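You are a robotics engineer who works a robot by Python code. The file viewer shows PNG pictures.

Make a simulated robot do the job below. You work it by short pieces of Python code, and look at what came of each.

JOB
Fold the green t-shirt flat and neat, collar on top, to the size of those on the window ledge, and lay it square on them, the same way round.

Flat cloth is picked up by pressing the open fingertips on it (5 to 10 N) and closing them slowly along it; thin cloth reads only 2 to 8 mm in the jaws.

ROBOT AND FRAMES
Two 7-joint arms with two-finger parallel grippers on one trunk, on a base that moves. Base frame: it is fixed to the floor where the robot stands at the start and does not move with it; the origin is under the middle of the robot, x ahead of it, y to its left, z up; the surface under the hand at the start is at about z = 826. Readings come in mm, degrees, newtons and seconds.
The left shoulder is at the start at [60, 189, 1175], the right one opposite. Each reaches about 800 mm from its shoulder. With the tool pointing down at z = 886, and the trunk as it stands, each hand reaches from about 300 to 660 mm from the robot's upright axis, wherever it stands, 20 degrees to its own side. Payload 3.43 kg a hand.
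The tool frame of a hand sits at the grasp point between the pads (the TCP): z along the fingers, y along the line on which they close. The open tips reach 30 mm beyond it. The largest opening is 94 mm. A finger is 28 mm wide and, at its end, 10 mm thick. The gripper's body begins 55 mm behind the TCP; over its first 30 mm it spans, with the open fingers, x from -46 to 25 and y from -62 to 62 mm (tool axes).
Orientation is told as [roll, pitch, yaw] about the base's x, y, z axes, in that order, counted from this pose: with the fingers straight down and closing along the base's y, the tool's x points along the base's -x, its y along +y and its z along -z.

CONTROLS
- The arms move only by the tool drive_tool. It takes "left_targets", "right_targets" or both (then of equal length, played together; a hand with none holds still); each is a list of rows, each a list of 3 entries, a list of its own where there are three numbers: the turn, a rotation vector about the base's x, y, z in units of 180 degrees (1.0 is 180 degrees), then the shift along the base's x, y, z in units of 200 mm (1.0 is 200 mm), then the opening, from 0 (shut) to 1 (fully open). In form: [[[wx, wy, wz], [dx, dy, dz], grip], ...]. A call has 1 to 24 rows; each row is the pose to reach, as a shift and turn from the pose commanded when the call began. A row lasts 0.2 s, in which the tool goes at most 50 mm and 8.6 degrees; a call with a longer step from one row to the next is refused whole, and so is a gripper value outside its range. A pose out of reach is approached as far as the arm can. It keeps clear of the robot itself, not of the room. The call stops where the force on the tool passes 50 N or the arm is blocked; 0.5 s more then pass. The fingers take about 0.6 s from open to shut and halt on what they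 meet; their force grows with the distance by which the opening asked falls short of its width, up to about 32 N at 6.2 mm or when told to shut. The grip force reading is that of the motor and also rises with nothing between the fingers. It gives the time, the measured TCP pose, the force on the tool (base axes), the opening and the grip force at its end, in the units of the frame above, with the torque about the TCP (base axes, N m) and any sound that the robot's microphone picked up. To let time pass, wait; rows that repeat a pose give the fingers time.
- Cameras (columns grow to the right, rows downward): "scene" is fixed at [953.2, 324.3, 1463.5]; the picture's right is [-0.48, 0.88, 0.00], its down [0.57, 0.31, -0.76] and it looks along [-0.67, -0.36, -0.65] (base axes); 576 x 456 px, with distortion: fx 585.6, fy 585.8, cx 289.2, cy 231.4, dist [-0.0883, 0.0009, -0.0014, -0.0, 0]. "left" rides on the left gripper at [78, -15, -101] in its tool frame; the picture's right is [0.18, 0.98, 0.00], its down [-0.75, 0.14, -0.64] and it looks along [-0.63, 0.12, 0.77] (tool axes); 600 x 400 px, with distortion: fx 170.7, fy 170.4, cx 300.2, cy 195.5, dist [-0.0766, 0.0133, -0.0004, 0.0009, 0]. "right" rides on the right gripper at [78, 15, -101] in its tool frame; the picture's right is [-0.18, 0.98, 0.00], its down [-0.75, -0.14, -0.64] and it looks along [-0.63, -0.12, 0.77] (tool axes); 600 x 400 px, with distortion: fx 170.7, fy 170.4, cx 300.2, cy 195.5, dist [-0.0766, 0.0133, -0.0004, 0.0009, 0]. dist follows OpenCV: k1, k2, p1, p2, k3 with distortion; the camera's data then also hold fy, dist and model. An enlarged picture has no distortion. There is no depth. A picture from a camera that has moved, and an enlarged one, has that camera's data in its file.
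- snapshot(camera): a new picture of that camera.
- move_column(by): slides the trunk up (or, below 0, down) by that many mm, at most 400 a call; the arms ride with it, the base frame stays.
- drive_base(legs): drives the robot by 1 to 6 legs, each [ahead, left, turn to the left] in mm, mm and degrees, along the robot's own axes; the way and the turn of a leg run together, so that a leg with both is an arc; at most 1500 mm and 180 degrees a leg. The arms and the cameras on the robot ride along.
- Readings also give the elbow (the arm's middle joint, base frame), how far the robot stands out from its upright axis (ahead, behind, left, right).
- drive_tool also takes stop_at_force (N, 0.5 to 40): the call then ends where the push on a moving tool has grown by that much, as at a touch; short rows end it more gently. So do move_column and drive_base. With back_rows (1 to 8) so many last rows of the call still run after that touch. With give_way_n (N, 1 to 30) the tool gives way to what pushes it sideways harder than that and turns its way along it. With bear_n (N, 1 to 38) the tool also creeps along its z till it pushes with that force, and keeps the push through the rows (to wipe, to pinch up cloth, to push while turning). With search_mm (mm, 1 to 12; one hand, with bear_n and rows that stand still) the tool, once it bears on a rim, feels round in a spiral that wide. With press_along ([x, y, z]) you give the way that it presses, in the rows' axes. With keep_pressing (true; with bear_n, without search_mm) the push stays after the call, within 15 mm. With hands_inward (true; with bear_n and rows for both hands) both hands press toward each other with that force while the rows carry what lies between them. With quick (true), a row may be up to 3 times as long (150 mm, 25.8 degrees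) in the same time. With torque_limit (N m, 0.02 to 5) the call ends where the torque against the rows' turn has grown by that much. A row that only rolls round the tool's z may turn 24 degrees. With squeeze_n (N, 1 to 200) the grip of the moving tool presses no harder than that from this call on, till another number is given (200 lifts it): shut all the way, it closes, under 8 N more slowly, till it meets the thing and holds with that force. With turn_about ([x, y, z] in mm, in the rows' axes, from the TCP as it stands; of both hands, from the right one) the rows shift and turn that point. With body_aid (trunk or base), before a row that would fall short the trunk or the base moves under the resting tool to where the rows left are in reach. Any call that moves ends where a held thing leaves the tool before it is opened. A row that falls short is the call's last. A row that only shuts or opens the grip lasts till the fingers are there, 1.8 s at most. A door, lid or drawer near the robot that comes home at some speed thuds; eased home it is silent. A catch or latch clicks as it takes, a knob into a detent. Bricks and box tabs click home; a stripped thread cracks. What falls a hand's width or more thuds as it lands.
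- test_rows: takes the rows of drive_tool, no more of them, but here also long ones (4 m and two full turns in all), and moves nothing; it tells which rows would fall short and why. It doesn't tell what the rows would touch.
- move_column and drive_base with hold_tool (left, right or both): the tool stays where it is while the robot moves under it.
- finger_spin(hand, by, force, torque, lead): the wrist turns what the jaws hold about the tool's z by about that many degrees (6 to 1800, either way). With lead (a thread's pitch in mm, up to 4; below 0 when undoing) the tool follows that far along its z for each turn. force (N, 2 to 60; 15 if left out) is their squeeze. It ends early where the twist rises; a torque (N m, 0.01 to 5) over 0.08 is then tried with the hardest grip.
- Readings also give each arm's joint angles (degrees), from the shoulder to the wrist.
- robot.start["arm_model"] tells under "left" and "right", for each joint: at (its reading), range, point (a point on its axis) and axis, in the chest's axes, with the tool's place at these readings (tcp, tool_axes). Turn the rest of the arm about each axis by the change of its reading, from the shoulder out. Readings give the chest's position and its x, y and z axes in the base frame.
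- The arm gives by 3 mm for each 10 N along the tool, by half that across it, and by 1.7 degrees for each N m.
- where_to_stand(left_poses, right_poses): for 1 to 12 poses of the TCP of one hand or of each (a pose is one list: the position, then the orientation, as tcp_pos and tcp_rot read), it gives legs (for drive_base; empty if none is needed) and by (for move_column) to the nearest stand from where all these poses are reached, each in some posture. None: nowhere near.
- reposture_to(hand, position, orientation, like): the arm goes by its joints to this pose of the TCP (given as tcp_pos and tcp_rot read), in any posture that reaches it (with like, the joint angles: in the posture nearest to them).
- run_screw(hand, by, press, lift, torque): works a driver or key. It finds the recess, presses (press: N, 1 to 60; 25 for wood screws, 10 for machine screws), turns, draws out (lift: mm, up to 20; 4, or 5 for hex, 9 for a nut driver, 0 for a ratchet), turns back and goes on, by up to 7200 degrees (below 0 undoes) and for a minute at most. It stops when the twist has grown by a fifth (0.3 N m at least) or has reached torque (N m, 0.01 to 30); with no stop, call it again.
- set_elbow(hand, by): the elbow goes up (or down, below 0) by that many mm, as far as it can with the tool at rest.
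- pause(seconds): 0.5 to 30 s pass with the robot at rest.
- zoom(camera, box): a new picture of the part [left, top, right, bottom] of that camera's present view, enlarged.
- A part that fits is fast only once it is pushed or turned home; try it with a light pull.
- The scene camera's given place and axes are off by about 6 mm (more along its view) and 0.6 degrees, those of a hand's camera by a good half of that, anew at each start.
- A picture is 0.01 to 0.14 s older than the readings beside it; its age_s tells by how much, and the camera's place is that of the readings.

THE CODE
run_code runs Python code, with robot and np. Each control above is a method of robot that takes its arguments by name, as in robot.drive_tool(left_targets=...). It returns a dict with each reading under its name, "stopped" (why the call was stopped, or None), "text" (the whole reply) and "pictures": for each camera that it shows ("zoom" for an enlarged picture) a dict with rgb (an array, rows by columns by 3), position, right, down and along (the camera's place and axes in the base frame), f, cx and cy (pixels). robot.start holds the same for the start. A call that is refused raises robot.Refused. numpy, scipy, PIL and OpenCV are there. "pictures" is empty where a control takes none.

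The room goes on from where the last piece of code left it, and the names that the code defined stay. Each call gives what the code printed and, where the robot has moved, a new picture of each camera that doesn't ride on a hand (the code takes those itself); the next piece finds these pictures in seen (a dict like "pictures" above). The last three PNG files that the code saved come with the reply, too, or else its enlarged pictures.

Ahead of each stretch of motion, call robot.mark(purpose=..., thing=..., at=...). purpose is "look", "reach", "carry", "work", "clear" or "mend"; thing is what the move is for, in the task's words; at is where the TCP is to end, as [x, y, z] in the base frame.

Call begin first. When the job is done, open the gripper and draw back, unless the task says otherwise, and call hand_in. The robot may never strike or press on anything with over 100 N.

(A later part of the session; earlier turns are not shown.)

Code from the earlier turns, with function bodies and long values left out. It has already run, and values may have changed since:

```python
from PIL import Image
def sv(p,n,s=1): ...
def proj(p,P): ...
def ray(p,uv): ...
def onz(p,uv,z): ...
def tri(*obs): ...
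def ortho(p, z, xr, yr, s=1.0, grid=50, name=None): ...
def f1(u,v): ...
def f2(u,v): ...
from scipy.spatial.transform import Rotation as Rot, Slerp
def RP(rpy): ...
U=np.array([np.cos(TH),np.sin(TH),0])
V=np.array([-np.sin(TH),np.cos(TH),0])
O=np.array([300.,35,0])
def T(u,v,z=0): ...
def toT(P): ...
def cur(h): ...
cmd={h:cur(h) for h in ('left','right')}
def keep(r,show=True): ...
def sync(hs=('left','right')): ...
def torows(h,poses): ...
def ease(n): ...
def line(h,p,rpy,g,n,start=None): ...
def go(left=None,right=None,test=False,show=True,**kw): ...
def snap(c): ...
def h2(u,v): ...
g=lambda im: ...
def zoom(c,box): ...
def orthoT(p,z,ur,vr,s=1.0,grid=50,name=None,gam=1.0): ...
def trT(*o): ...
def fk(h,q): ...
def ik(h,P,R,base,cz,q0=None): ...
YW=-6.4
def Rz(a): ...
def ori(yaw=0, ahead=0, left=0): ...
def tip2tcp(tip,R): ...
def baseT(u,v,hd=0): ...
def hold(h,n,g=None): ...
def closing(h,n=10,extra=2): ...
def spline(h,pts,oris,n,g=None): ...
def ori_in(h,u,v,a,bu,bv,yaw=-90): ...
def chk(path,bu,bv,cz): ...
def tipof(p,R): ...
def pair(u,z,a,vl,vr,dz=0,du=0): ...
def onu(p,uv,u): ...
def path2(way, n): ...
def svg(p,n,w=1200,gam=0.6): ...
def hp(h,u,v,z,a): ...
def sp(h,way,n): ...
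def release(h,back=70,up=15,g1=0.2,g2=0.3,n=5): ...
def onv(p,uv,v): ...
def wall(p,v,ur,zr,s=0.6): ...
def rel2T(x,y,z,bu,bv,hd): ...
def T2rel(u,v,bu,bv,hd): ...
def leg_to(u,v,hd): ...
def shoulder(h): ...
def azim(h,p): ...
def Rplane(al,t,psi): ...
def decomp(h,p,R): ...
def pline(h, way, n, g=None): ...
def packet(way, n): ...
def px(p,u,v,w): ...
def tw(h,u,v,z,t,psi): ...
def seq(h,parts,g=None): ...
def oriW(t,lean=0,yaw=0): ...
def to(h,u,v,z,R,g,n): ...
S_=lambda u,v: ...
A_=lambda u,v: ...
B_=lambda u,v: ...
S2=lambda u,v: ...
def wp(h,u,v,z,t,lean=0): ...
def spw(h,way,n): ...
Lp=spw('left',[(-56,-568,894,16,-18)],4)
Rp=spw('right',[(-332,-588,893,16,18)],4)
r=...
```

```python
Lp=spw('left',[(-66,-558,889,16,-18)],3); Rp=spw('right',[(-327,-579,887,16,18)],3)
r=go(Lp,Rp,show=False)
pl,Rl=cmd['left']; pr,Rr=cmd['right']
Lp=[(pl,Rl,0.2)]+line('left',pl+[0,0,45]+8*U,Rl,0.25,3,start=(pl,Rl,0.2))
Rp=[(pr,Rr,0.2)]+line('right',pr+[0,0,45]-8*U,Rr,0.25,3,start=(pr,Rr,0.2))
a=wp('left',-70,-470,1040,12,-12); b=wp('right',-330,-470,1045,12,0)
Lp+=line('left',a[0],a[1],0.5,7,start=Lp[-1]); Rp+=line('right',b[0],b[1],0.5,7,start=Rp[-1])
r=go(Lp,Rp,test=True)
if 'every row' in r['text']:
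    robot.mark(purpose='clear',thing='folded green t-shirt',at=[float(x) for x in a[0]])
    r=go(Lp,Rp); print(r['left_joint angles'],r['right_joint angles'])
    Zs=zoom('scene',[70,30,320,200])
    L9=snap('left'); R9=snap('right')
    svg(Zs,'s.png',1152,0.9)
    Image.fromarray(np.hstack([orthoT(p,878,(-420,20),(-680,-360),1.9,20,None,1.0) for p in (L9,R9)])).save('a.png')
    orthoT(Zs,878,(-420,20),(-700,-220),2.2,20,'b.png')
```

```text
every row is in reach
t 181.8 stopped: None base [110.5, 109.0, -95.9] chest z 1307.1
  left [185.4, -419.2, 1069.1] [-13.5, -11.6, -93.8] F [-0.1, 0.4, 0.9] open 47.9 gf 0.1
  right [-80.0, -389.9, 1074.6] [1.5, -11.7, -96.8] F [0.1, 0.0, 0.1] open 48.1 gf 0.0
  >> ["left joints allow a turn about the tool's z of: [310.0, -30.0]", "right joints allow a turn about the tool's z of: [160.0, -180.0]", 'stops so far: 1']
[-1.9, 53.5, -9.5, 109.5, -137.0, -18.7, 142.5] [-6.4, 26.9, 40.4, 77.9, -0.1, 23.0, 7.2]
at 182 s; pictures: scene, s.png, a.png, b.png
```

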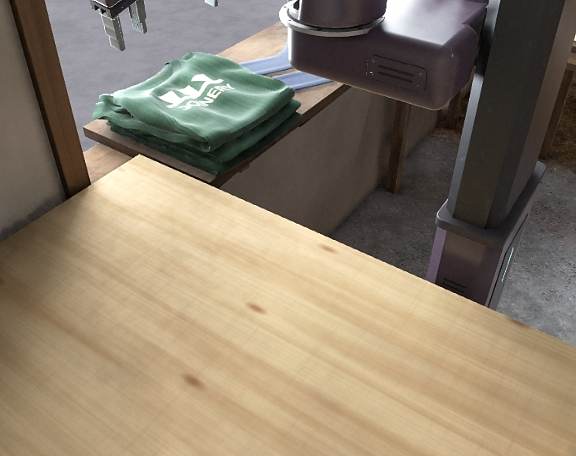

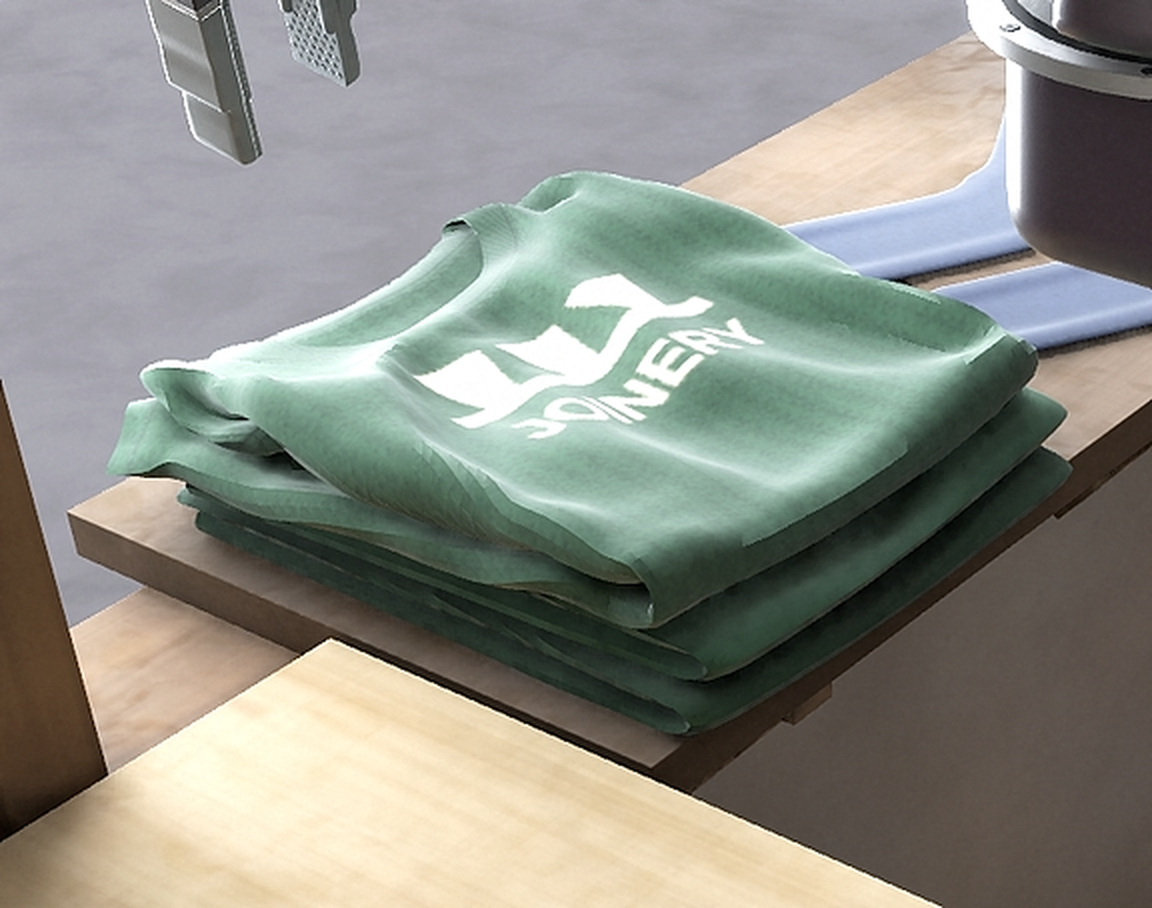

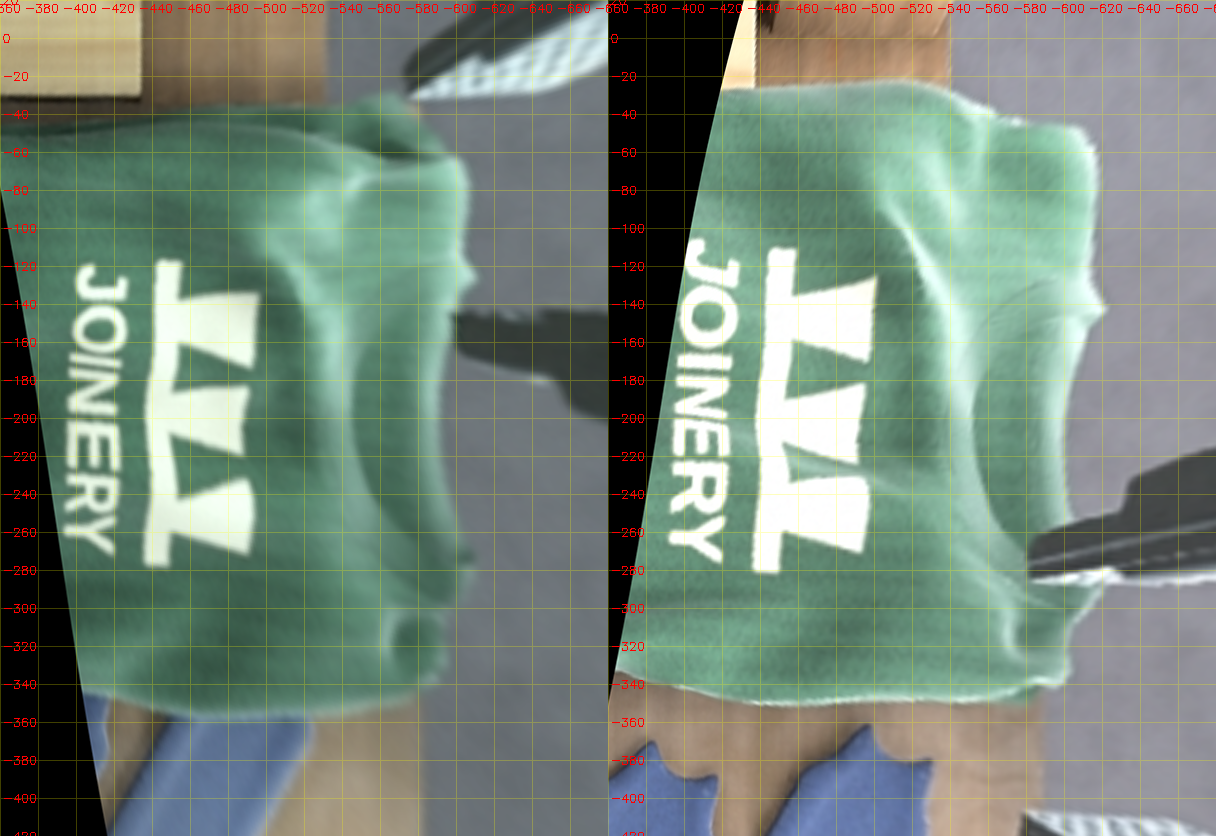

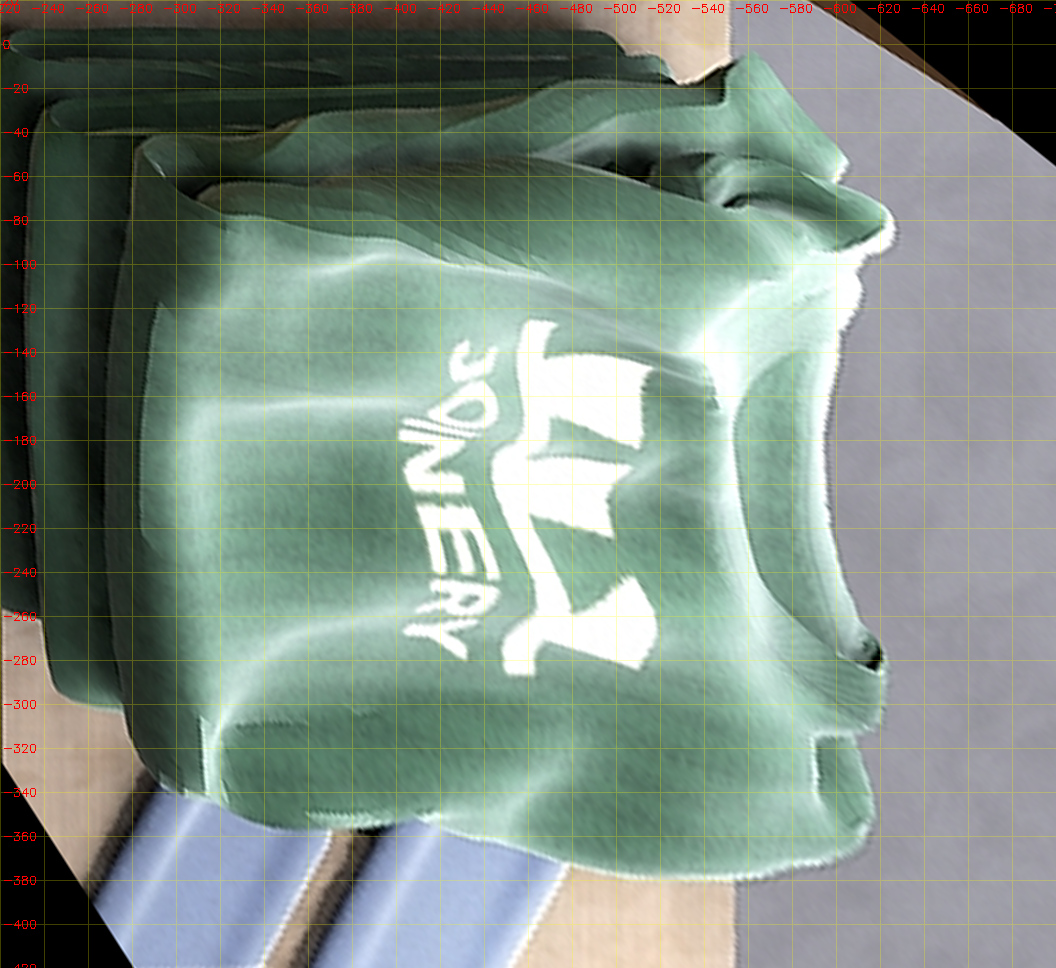

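```python
La=snap('left'); Ra=snap('right'); Sa=snap('scene')
svg(La,'La.png',1200,1.0) 
svg(Ra,'Ra.png',1200,1.0)
svg(Sa,'Sa.png',1152,1.0)
```

```text
at 182 s; pictures: La.png, Ra.png, Sa.png
```

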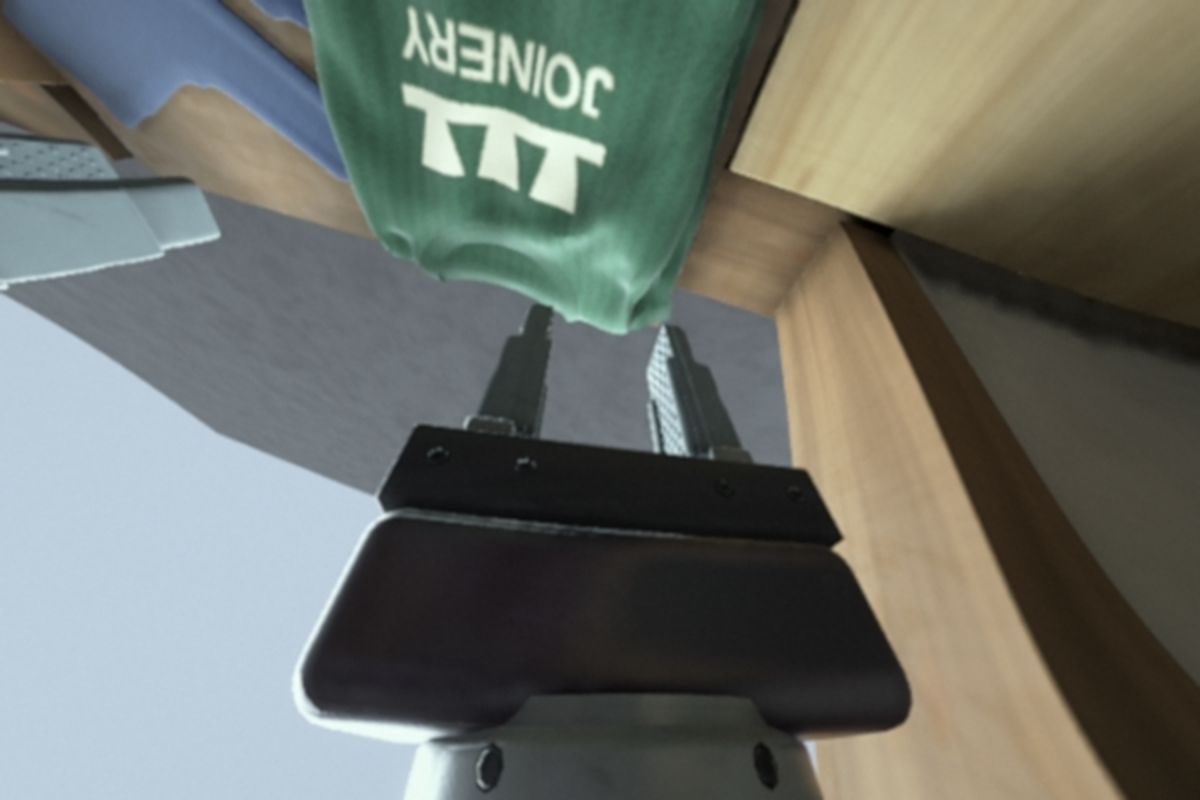

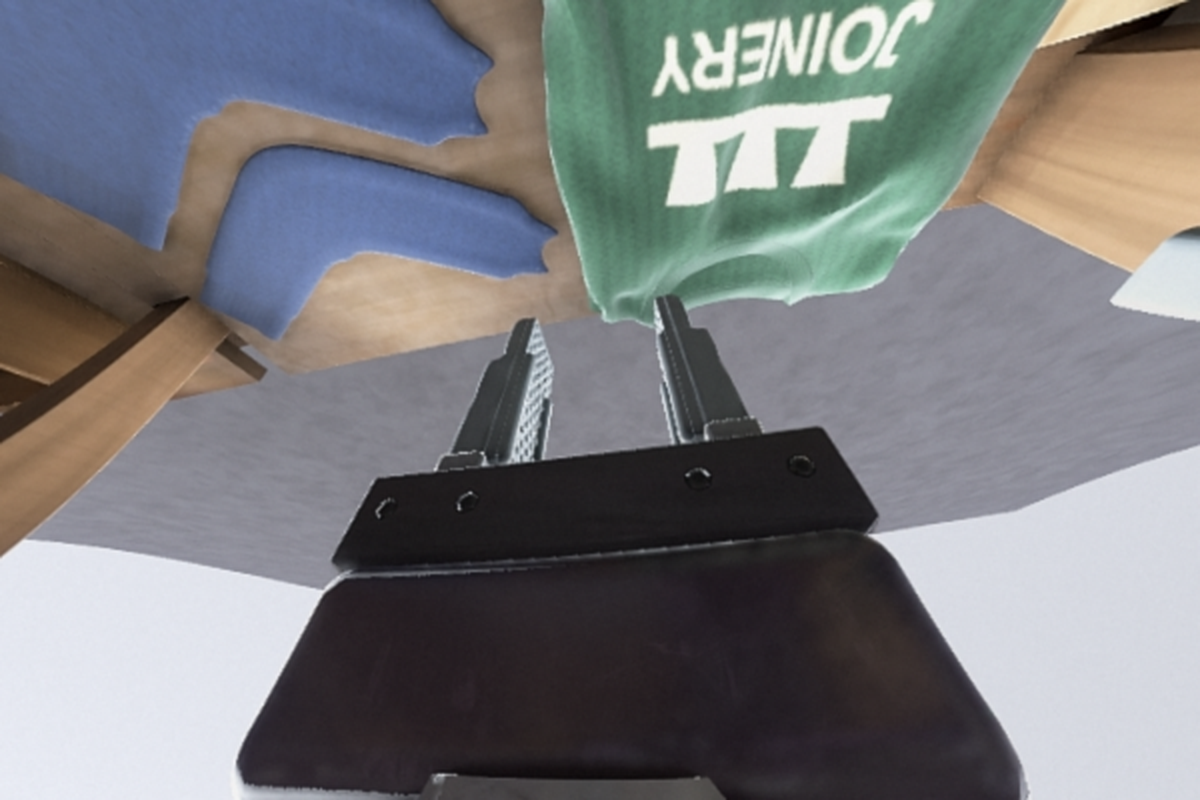

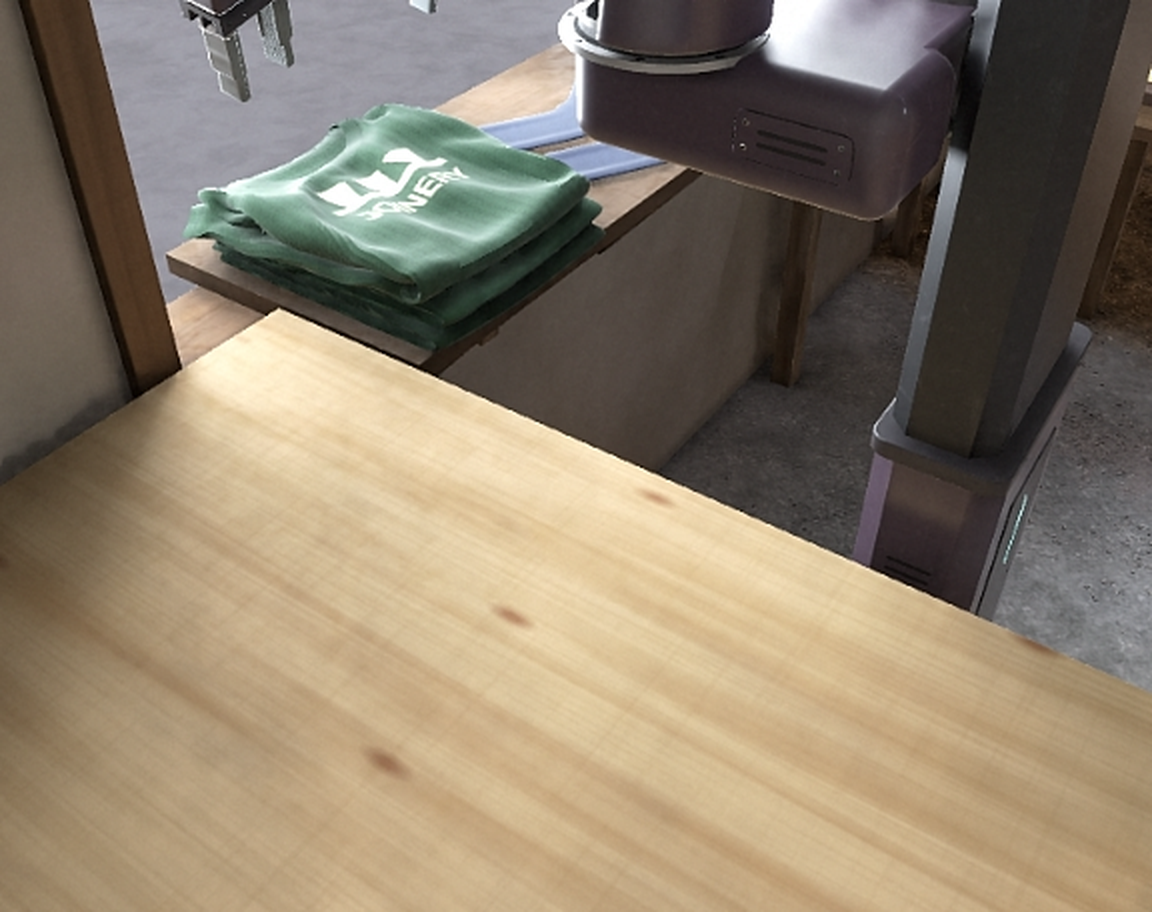

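```python
Za=zoom('scene',[70,35,320,200])
svg(Za,'Za.png',1400,0.7)
Zb=zoom('scene',[80,70,180,150])
svg(Zb,'Zb.png',1200,0.7)
orthoT(La,875,(-420,60),(-700,-200),s=2.0,grid=50,name='oL.png',gam=0.8)
```

```text
at 182 s; pictures: Za.png, Zb.png, oL.png
```

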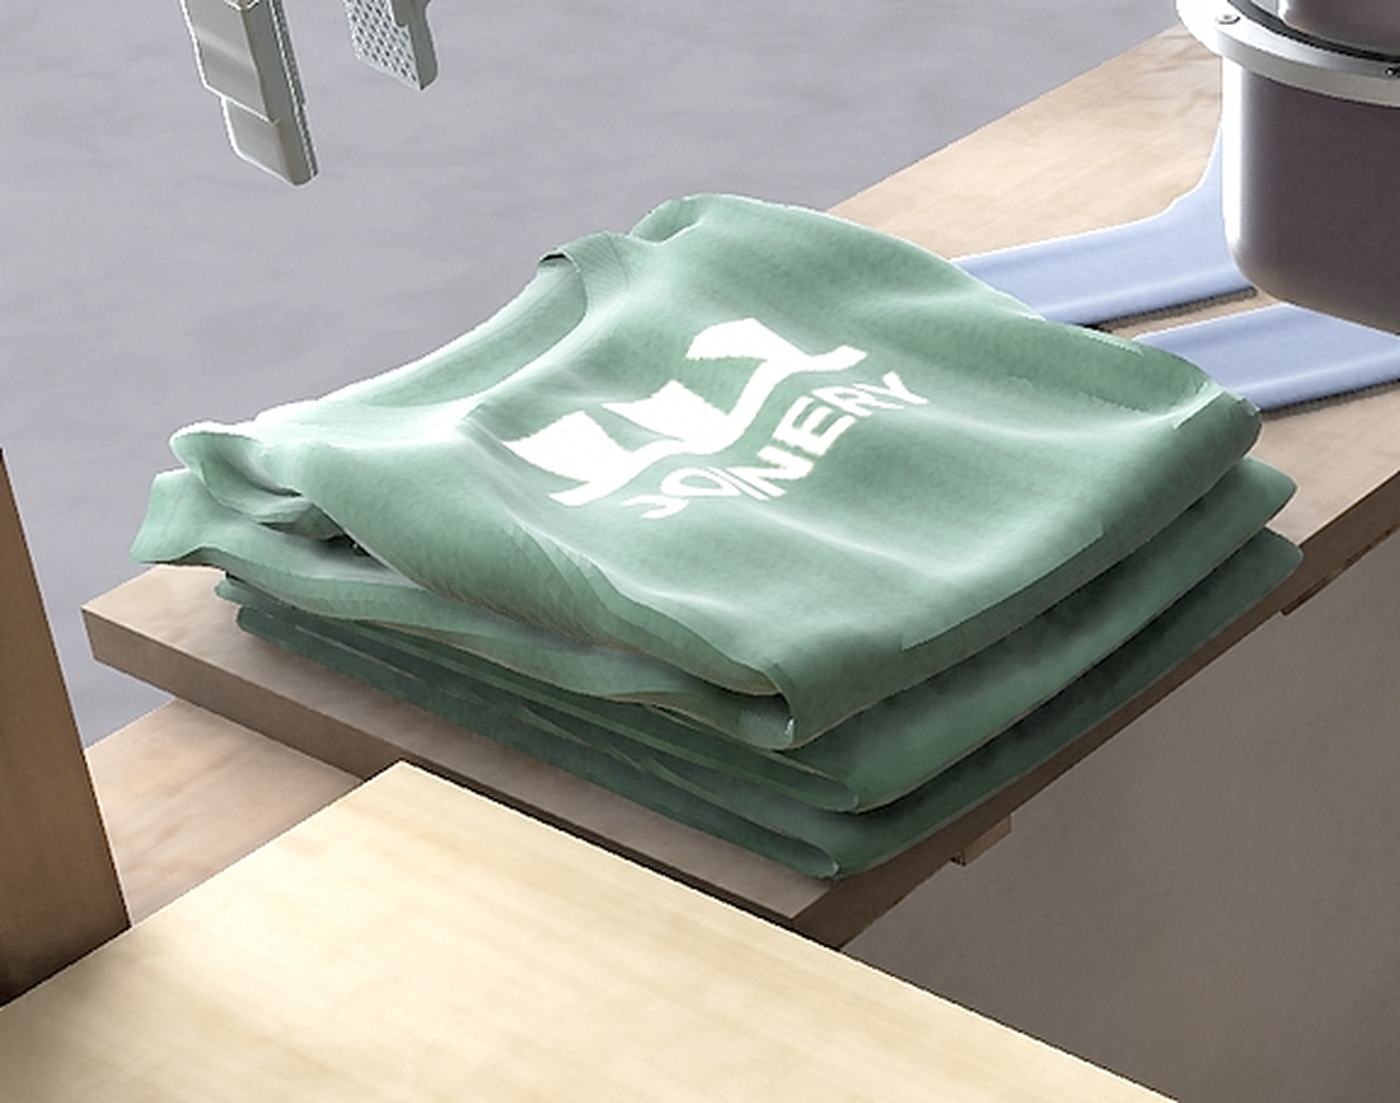

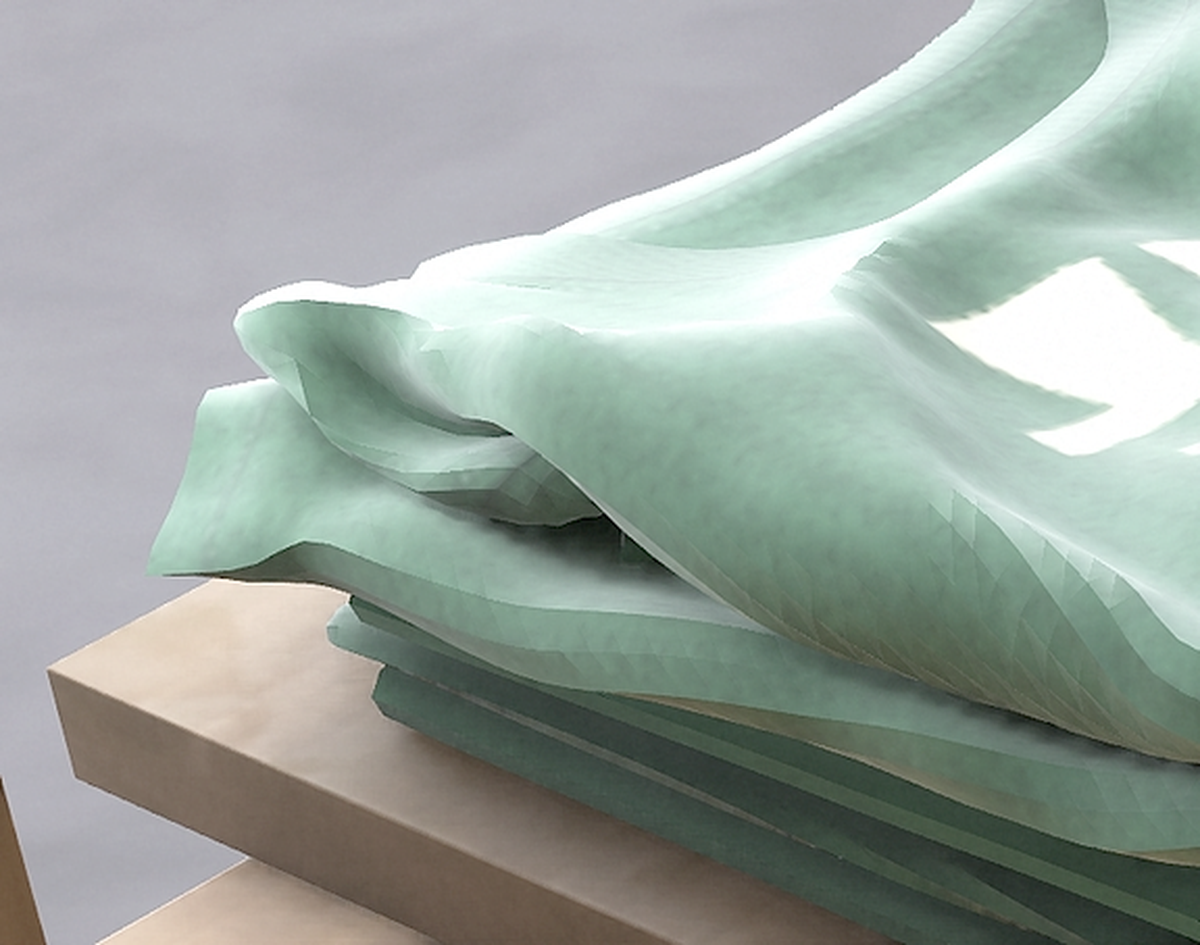

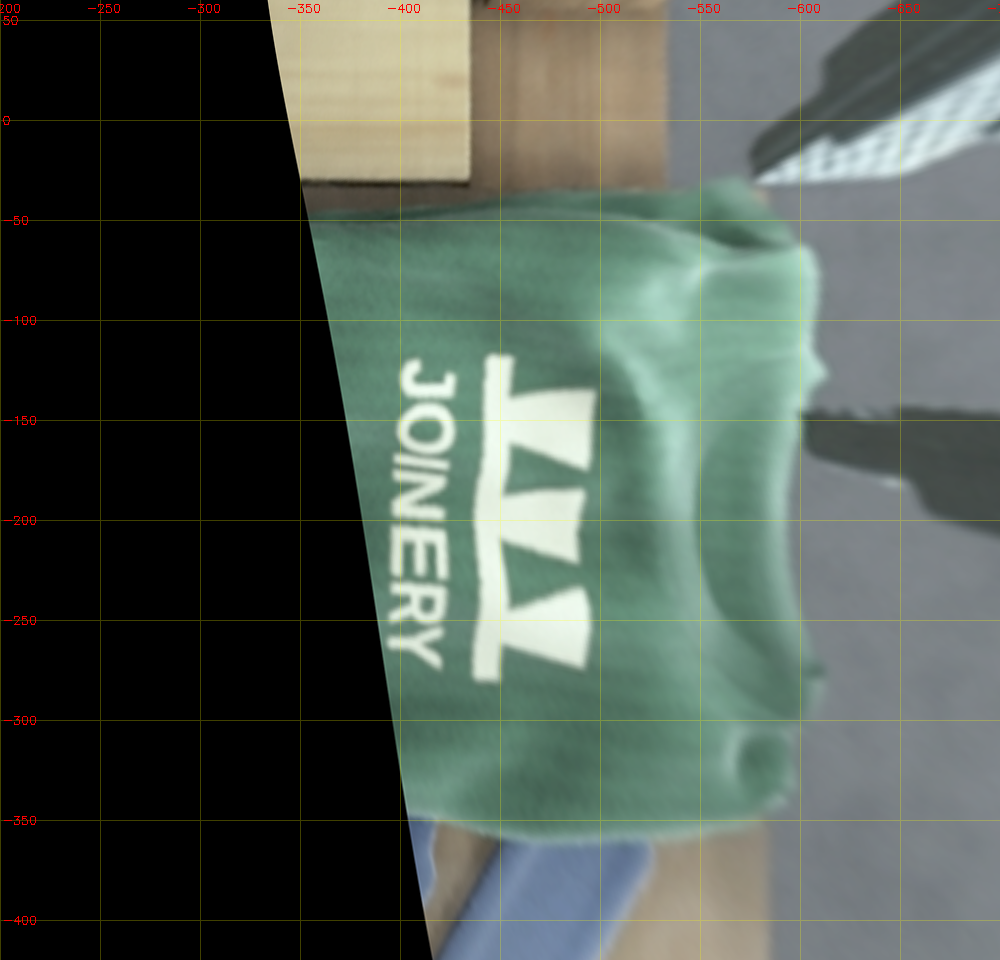

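```python
print('camL',toT(La['position']),'camR',toT(Ra['position']))
orthoT(Ra,880,(-420,60),(-700,-200),s=2.0,grid=50,name='oR.png',gam=1.0)
ZL=zoom('left',[250,0,420,190]); svg(ZL,'ZL.png',1000,0.7)
ZR=zoom('right',[230,0,420,190]); svg(ZR,'ZR.png',1000,1.0)
```

```text
camL [ -58.7 -367.7 1152.4] camR [-317.9 -368.1 1158.4]
at 182 s; pictures: oR.png, ZL.png, ZR.png
```

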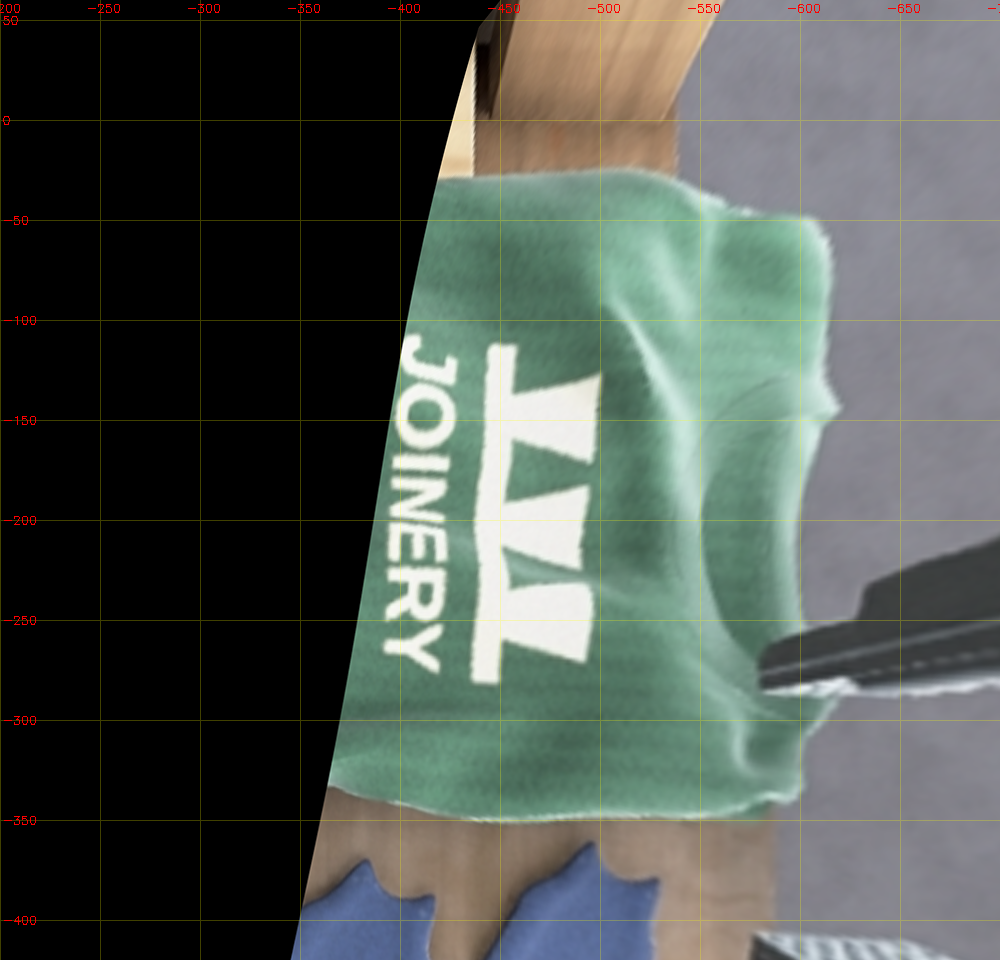

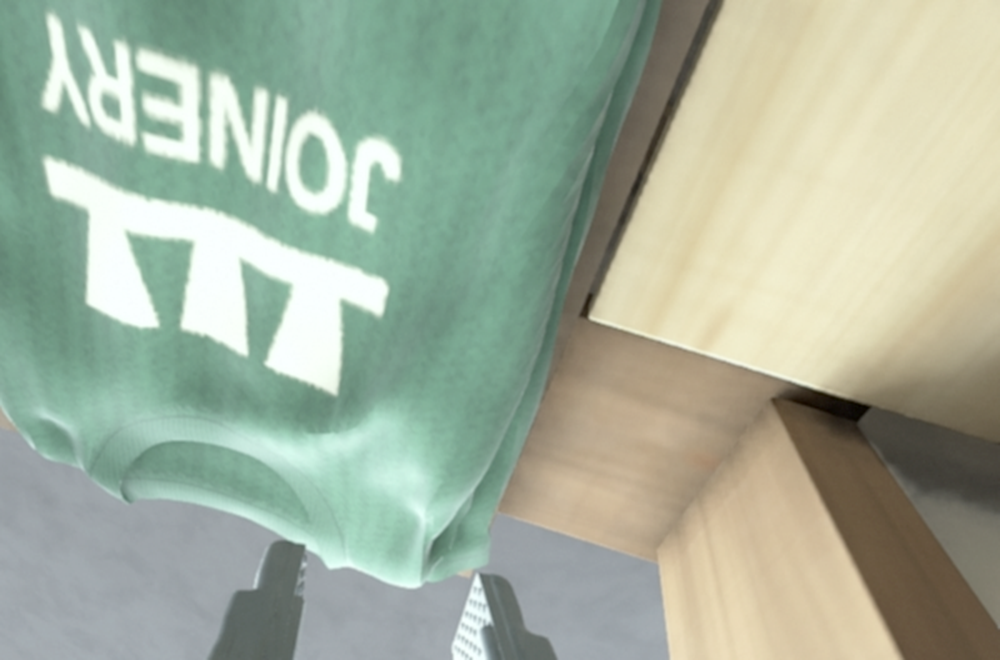

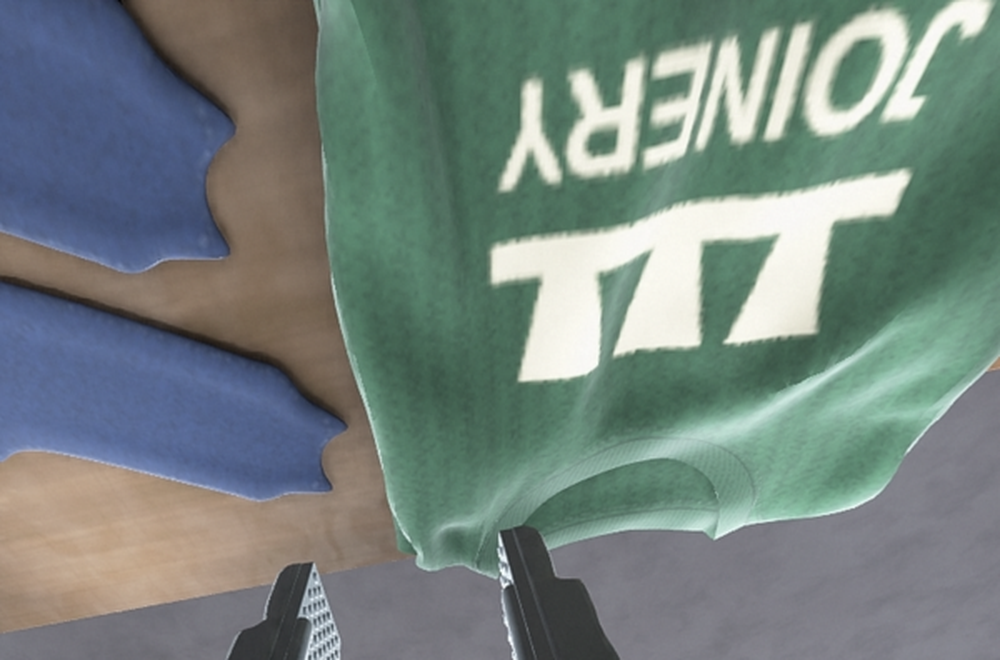

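```python
import cv2
from scipy import ndimage as ndi
def tiles(c,xs,ys,w=100,h=66):
    return [zoom(c,[x,y,x+w,y+h]) for x in xs for y in ys]
TL=tiles('left',[140,220,300],[0,55,110]); TR=tiles('right',[260,345,430],[0,55,110])
us=np.arange(-370,-10,1.0); vs=np.arange(-640,-360,1.0)
UU,VV=np.meshgrid(us,vs,indexing='ij')
def mosaic(ts,z):
    P=O+UU[...,None]*U+VV[...,None]*V; P=P+np.array([0,0,z])
    acc=np.zeros(UU.shape); wt=np.zeros(UU.shape)
    for p in ts:
        uv=proj(p,P).astype(np.float32); H,W=p['rgb'].shape[:2]
        if 'hp' not in p:
            g=np.log(p['rgb'].astype(np.float32).mean(2)+5); p['hp']=(cv2.GaussianBlur(g,(0,0),2.0)-cv2.GaussianBlur(g,(0,0),14))
        w_=np.clip(np.minimum(np.minimum(uv[...,0],W-1-uv[...,0]),np.minimum(uv[...,1],H-1-uv[...,1])),0,40)
        acc+=w_*cv2.remap(p['hp'],uv[...,0],uv[...,1],cv2.INTER_LINEAR); wt+=w_
    return acc/np.maximum(wt,1e-6),wt>0
zs=np.arange(850,930,1.5); sc=[]
for z in zs:
    a,ma=mosaic(TL,z); b,mb=mosaic(TR,z)
    G=lambda x: ndi.gaussian_filter(x,9)
    a=np.tanh(a/0.02); b=np.tanh(b/0.02)
    n=(G(a*b)-G(a)*G(b))/np.sqrt((G(a*a)-G(a)**2+1e-4)*(G(b*b)-G(b)**2+1e-4)); n[~(ma&mb)]=0; sc.append(n)
sc=np.array(sc); zb=zs[sc.argmax(0)]; q=sc.max(0)
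np.set_printoptions(linewidth=200)
print('v:',vs[20::20].astype(int))
for i in range(len(us)-20,0,-20):
    print(int(us[i]),' '.join(('%4d'%zb[i,j] if q[i,j]>0.45 else '   .') for j in range(20,len(vs),20)))
a,_=mosaic(TL,880); b,_=mosaic(TR,880)
Image.fromarray(np.clip(128+np.hstack([a,b])[::-1]*1500,0,255).astype(np.uint8)).resize((1400,900)).save('hp.png')
```

```text
v: [-620 -600 -580 -560 -540 -520 -500 -480 -460 -440 -420 -400 -380]
-30    .    .    .    .    .    .    .    .    .    .    .    .    .
-50    .    .    .    .  904    .    .    .    .    .    .    .    .
-70    .    .    .    .    .    .  910  910    .    .    .    .    .
-90    .    .    .    .    .    .  908  910    .    .    .    .    .
-110    .    .    .    .    .    .  902  905    .    .    .    .    .
-130    .    .    .    .    .  899  905  880  880  868  887  889    .
-150    .    .    .    .    .  899  914  881  881  853  887  887    .
-170    .    .    .    .    .    .  929  883  860  866    .    .    .
-190    .    .    .    .    .    .  925  875  874  874  874  875    .
-210    .    .    .    .    .    .    .  874  922  923  886  880    .
-230  920    .  908  914  893    .    .  922  920  886  884  884    .
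-250  923    .  875  878    .    .    .    .    .  877  877  877    .
-270    .    .  875  877    .  883  880  880  878  874  874  872    .
-290    .    .    .    .    .  853    .    .  877  875  874    .    .
-310  850  916    .    .    .  854    .    .    .  883    .    .    .
-330    .    .    .    .    .    .    .    .    .    .    .    .    .
-350    .    .    .  881    .    .  887    .    .    .    .    .    .
at 182 s; pictures: hp.png
```

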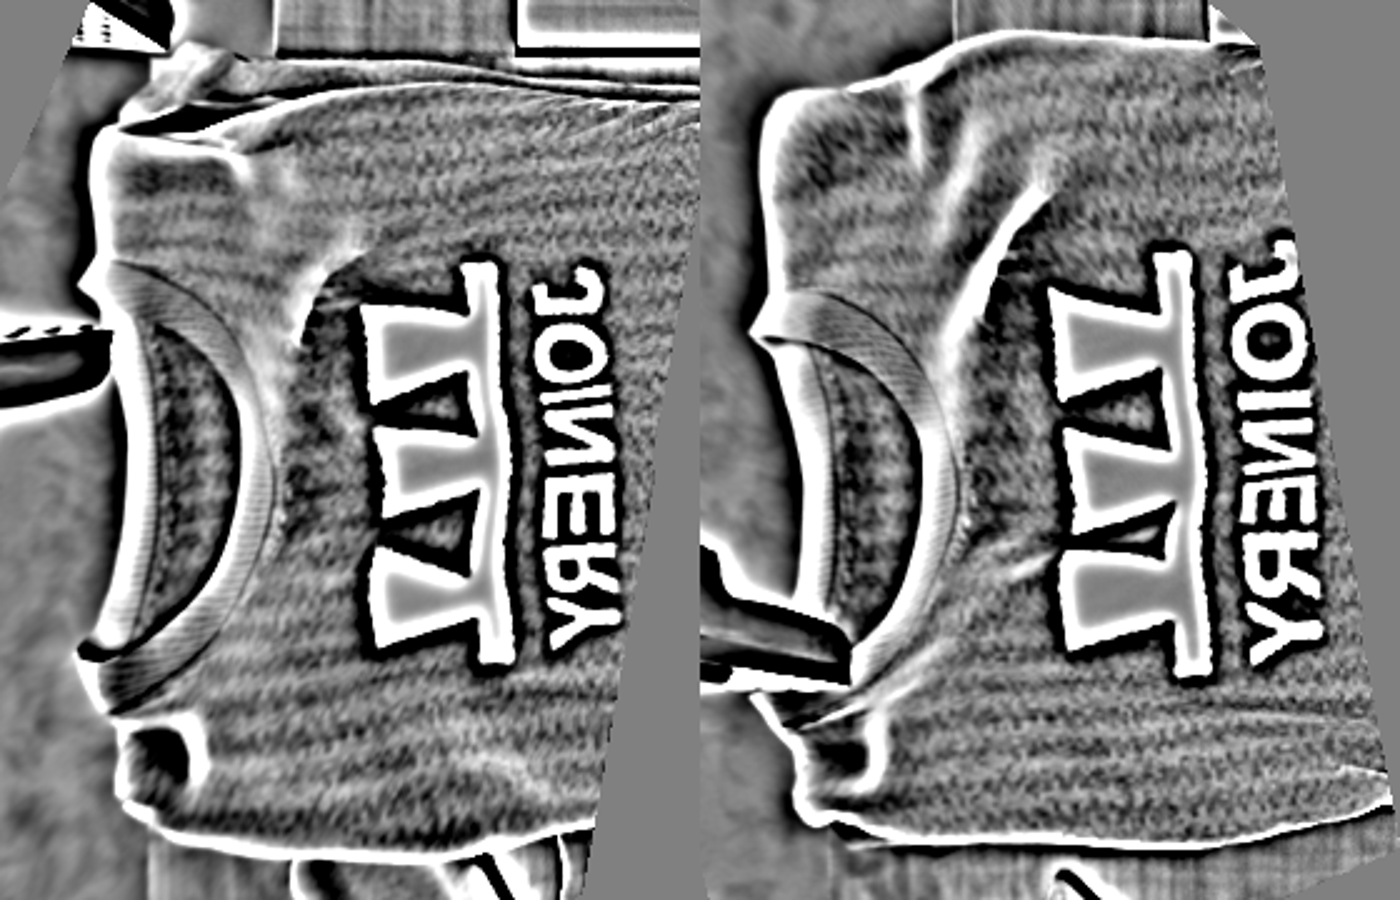

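```python
for p in TL+TR:
    g=np.log(p['rgb'].astype(np.float32).mean(2)+5); p['hp']=(cv2.GaussianBlur(g,(0,0),1.5)-cv2.GaussianBlur(g,(0,0),7))
G=lambda x: ndi.gaussian_filter(x,6)
zs=np.arange(855,925,1.0)
AB=[(mosaic(TL,z),mosaic(TR,z)) for z in zs]
best=None
S=[]
for dv in range(-5,6):
    sc=[]
    for (a,ma),(b,mb) in AB:
        a=np.tanh(a/0.015); b=np.roll(np.tanh(b/0.015),dv,1)
        n=(G(a*b)-G(a)*G(b))/np.sqrt((G(a*a)-G(a)**2+1e-3)*(G(b*b)-G(b)**2+1e-3)); n[~(ma&mb)]=0; sc.append(n)
    sc=np.array(sc); S.append(sc); print(dv, sc.max(0)[40:310,50:240].mean().round(3),end='; ')
S=np.array(S)
k=np.argmax([s.max(0)[40:310,50:240].mean() for s in S]); sc=S[max(k-1,0):k+2].max(0)
sc=ndi.gaussian_filter(np.clip(sc,0,1)**2,(1,4,4))
zb=zs[sc.argmax(0)]; q=sc.max(0)
print('\nv:  ',' '.join('%4d'%v for v in vs[20::20]))
for i in range(len(us)-20,0,-20):
    print('%4d'%us[i],' '.join(('%4d'%zb[i,j] if q[i,j]>0.1 else '   .') for j in range(20,len(vs),20)))
im=cv2.applyColorMap(np.clip((zb-855)/65*255,0,255).astype(np.uint8),cv2.COLORMAP_JET)[...,::-1].copy(); im[q<0.08]=0
Image.fromarray(im[::-1,::-1]).resize((840,1080)).save('hm.png')
```

```text
-5 0.277; -4 0.284; -3 0.295; -2 0.312; -1 0.341; 0 0.372; 1 0.398; 2 0.408; 3 0.404; 4 0.409; 5 0.414; 
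v:   -620 -600 -580 -560 -540 -520 -500 -480 -460 -440 -420 -400 -380
 -30  866    .    .    .    .    .  892  891  891    .    .    .    .
 -50    .  896    .    .    .    .  905    .    .    .    .    .    .
 -70    .  856  898    .    .    .    .  911  910    .    .    .    .
 -90    .  908    .    .    .    .    .  909  908    .    .    .    .
-110    .    .  874    .    .    .  899  902    .  885    .    .    .
-130    .    .    .    .    .  893  901  882  881  895  887    .    .
-150    .    .  864    .    .  888  870  882  880  915    .    .    .
-170  924    .    .  860  869  885  882  881  880  924  902    .    .
-190  908    .    .  858  869    .  878  877  875  924  875  902    .
-210    .    .  902  917  889  874  871  873  873  858    .    .    .
-230  919  887  896  876  883  879  882  882  920  920  924    .    .
-250    .  879  887  872  881  883  883  880  878    .    .    .    .
-270    .    .    .    .  855  883  880  878  878    .    .  872    .
-290  859    .  875    .  887  887  885    .    .    .    .    .    .
-310  878    .  874  874  890  891  890    .    .    .    .    .    .
-330    .    .    .  857    .    .  855    .    .    .    .    .    .
-350    .    .    .  883  884  886  887  887    .    .  877    .    .
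at 182 s; pictures: hm.png
```

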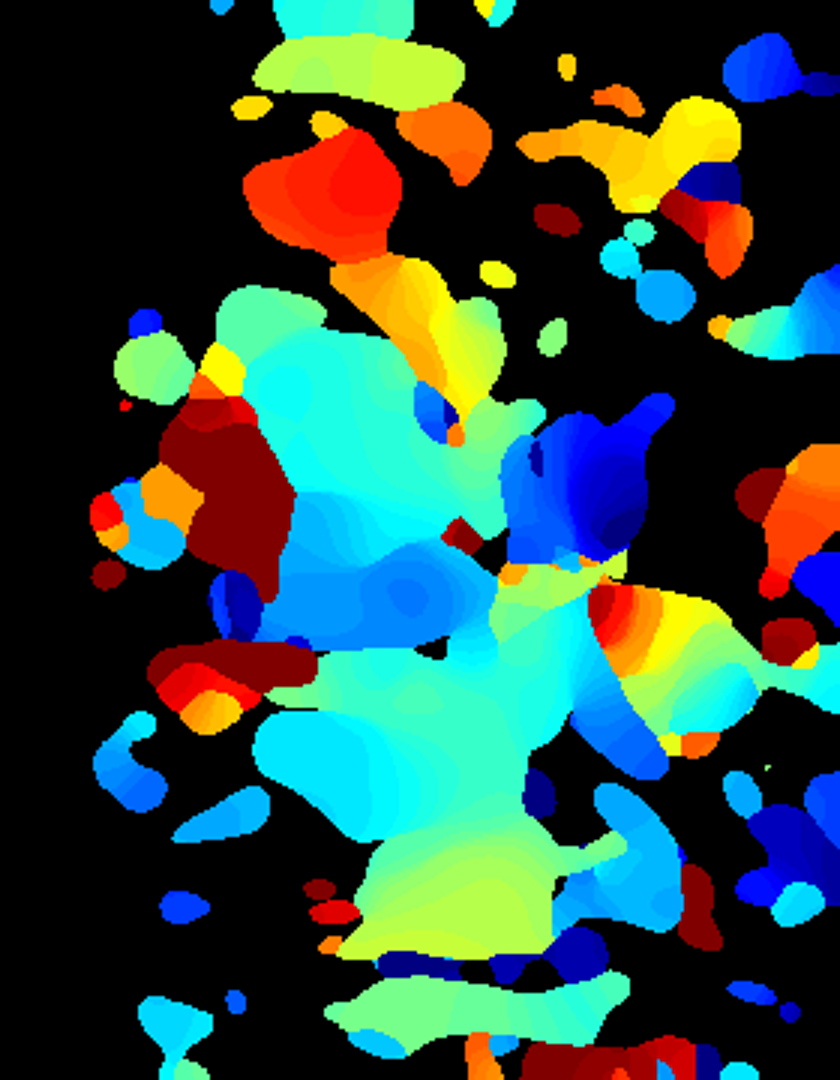

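```python
sync()
print(toT(cur('left')[0]))
for yw in (90,-90):
    R=oriW(0,0,yw)
    tip=T(-80,-490,930)
    rows=line('left',tip2tcp(tip,R),R,0.64,16)
    rows2=line('left',tip2tcp(T(-80,-490,858),R),R,0.64,4,start=rows[-1])
    print(yw); 
    try: go(left=rows+rows2,test=True)
    except Exception as e: print(e)
print(robot.start['arm_model']['left'].keys() if isinstance(robot.start['arm_model']['left'],dict) else '')
am=robot.start['arm_model']['left']
print([j['range'] for j in am['joints']] if 'joints' in am else am)
```

```text
[ -63.3 -464.1 1069.1]
90
left hand would fall short: row 5, 6, 7, 8, 9, 10, 11, 12, 13, 14, 15, 16, 17, 18, 19, 20 (row 5: joint 7 at its end (1 is at the shoulder); short by 7.0 mm and 6.0 degrees; another posture of the arm reaches the last pose; with body_aid the robot looks for a place from which the rows are in reach)
-90
left hand would fall short: row 10, 11, 12, 13, 14, 15, 16, 17, 18, 19, 20 (row 10: joint 5 at its end (1 is at the shoulder); short by 7.0 mm and 5.0 degrees; another posture of the arm reaches the last pose; with body_aid the robot looks for a place from which the rows are in reach)
dict_keys(['at', 'range', 'point', 'axis', 'slides', 'tcp', 'tool_axes'])
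{'at': [7.11, 15.6, 13.87, 96.62, -0.13, 53.82, -7.1], 'range': [[-129.0, 129.0], [-18.0, 155.0], [-26.0, 95.0], [2.0, 147.0], [-164.0, 164.0], [-115.0, 55.0], [-172.0, 172.0]], 'point': [[58.8, 188.6, -99.5], [58.7, 188.6, 0.5], [100.9, 193.9, 153.5], [208.2, 207.2, 274.8], [297.9, 218.4, 251.9], [445.5, 236.9, 143.7], [445.7, 237.0, 73.7]], 'axis': [[-0.0011, -0.0002, 1.0], [-0.1239, 0.9923, 0.0001], [-0.1239, 0.9923, 0.0001], [-0.1239, 0.9923, 0.0001], [-0.8025, -0.1002, 0.5881], [-0.1225, 0.9925, 0.0019], [-0.0025, -0.0023, 1.0]], 'slides': [False, False, False, False, False, False, False], 'tcp': [446.0, 237.3, -61.3], 'tool_axes': [[-1.0, 0.001, -0.0025], [0.001, 1.0, 0.0023], [0.0025, 0.0023, -1.0]]}
at 182 s; pictures: scene
```

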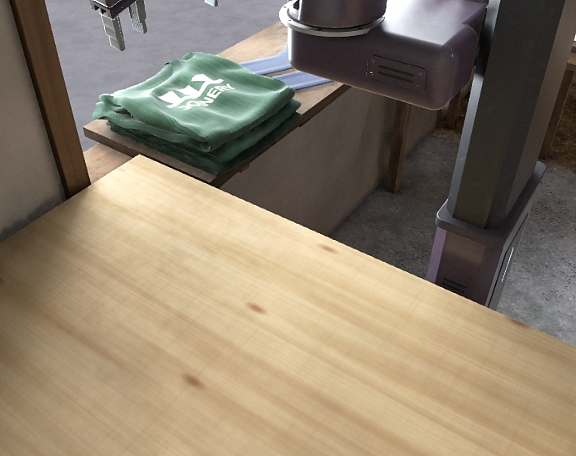

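```python
p0,R0=cmd['left']
d=R0.apply([0,0,-1]); print('finger dir T',d@U,d@V,d[2])
for t,l in ((12,-14),(6,-14),(0,-14),(5,14),(10,-10)):
  for yw in (0,-90):
    _,Rb=wp('left',-80,-490,930,t,l)
    R=Rb*Rot.from_euler('z',yw,degrees=True)
    d=R.apply([0,0,-1]); y=R.apply([0,1,0])
    rows=line('left',tip2tcp(T(-80,-490,930),R),R,0.64,16)
    rows2=line('left',tip2tcp(T(-80,-490,858),R),R,0.64,4,start=rows[-1])
    print(t,l,yw,np.round([d@U,d@V,d[2]],2),'y',np.round([y@U,y@V,y[2]],2),end=' ')
    try: go(left=rows+rows2,test=True)
    except Exception as e: print(e)
```

```text
finger dir T -0.22433558043874785 -0.20591062506870267 -0.9525095074764486
12 -14 0 [-0.3 -0.2 -0.9] y [ 1.  -0.  -0.3] every row is in reach
12 -14 -90 [-0.3 -0.2 -0.9] y [ 0.1 -1.   0.2] every row is in reach
6 -14 0 [-0.3 -0.1 -1. ] y [ 1.  -0.  -0.3] every row is in reach
6 -14 -90 [-0.3 -0.1 -1. ] y [ 0.  -1.   0.1] every row is in reach
0 -14 0 [-0.2  0.  -1. ] y [ 1.  -0.  -0.2] every row is in reach
0 -14 -90 [-0.2  0.  -1. ] y [ 0. -1. -0.] every row is in reach
5 14 0 [ 0.2 -0.1 -1. ] y [ 1.  -0.   0.2] left hand would fall short: row 6, 7, 8, 9, 10, 11, 12, 13, 14, 15, 16, 17, 18, 19, 20 (row 6: joint 5, 7 at its end (1 is at the shoulder); short by 5.0 mm and 1.0 degrees; another posture of the arm reaches the last pose; with body_aid the robot looks for a place from which the rows are in reach)
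5 14 -90 [ 0.2 -0.1 -1. ] y [-0.  -1.   0.1] left hand would fall short: row 7, 8, 9, 10, 11, 12, 13, 14, 15, 16, 17, 18, 19, 20 (row 7: joint 3, 5 at its end (1 is at the shoulder); short by 9.0 mm and 8.0 degrees; another posture of the arm reaches the last pose; with body_aid the robot looks for a place from which the rows are in reach)
10 -10 0 [-0.2 -0.2 -1. ] y [ 1.  -0.  -0.2] every row is in reach
10 -10 -90 [-0.2 -0.2 -1. ] y [ 0.  -1.   0.2] every row is in reach
at 182 s; pictures: scene
```

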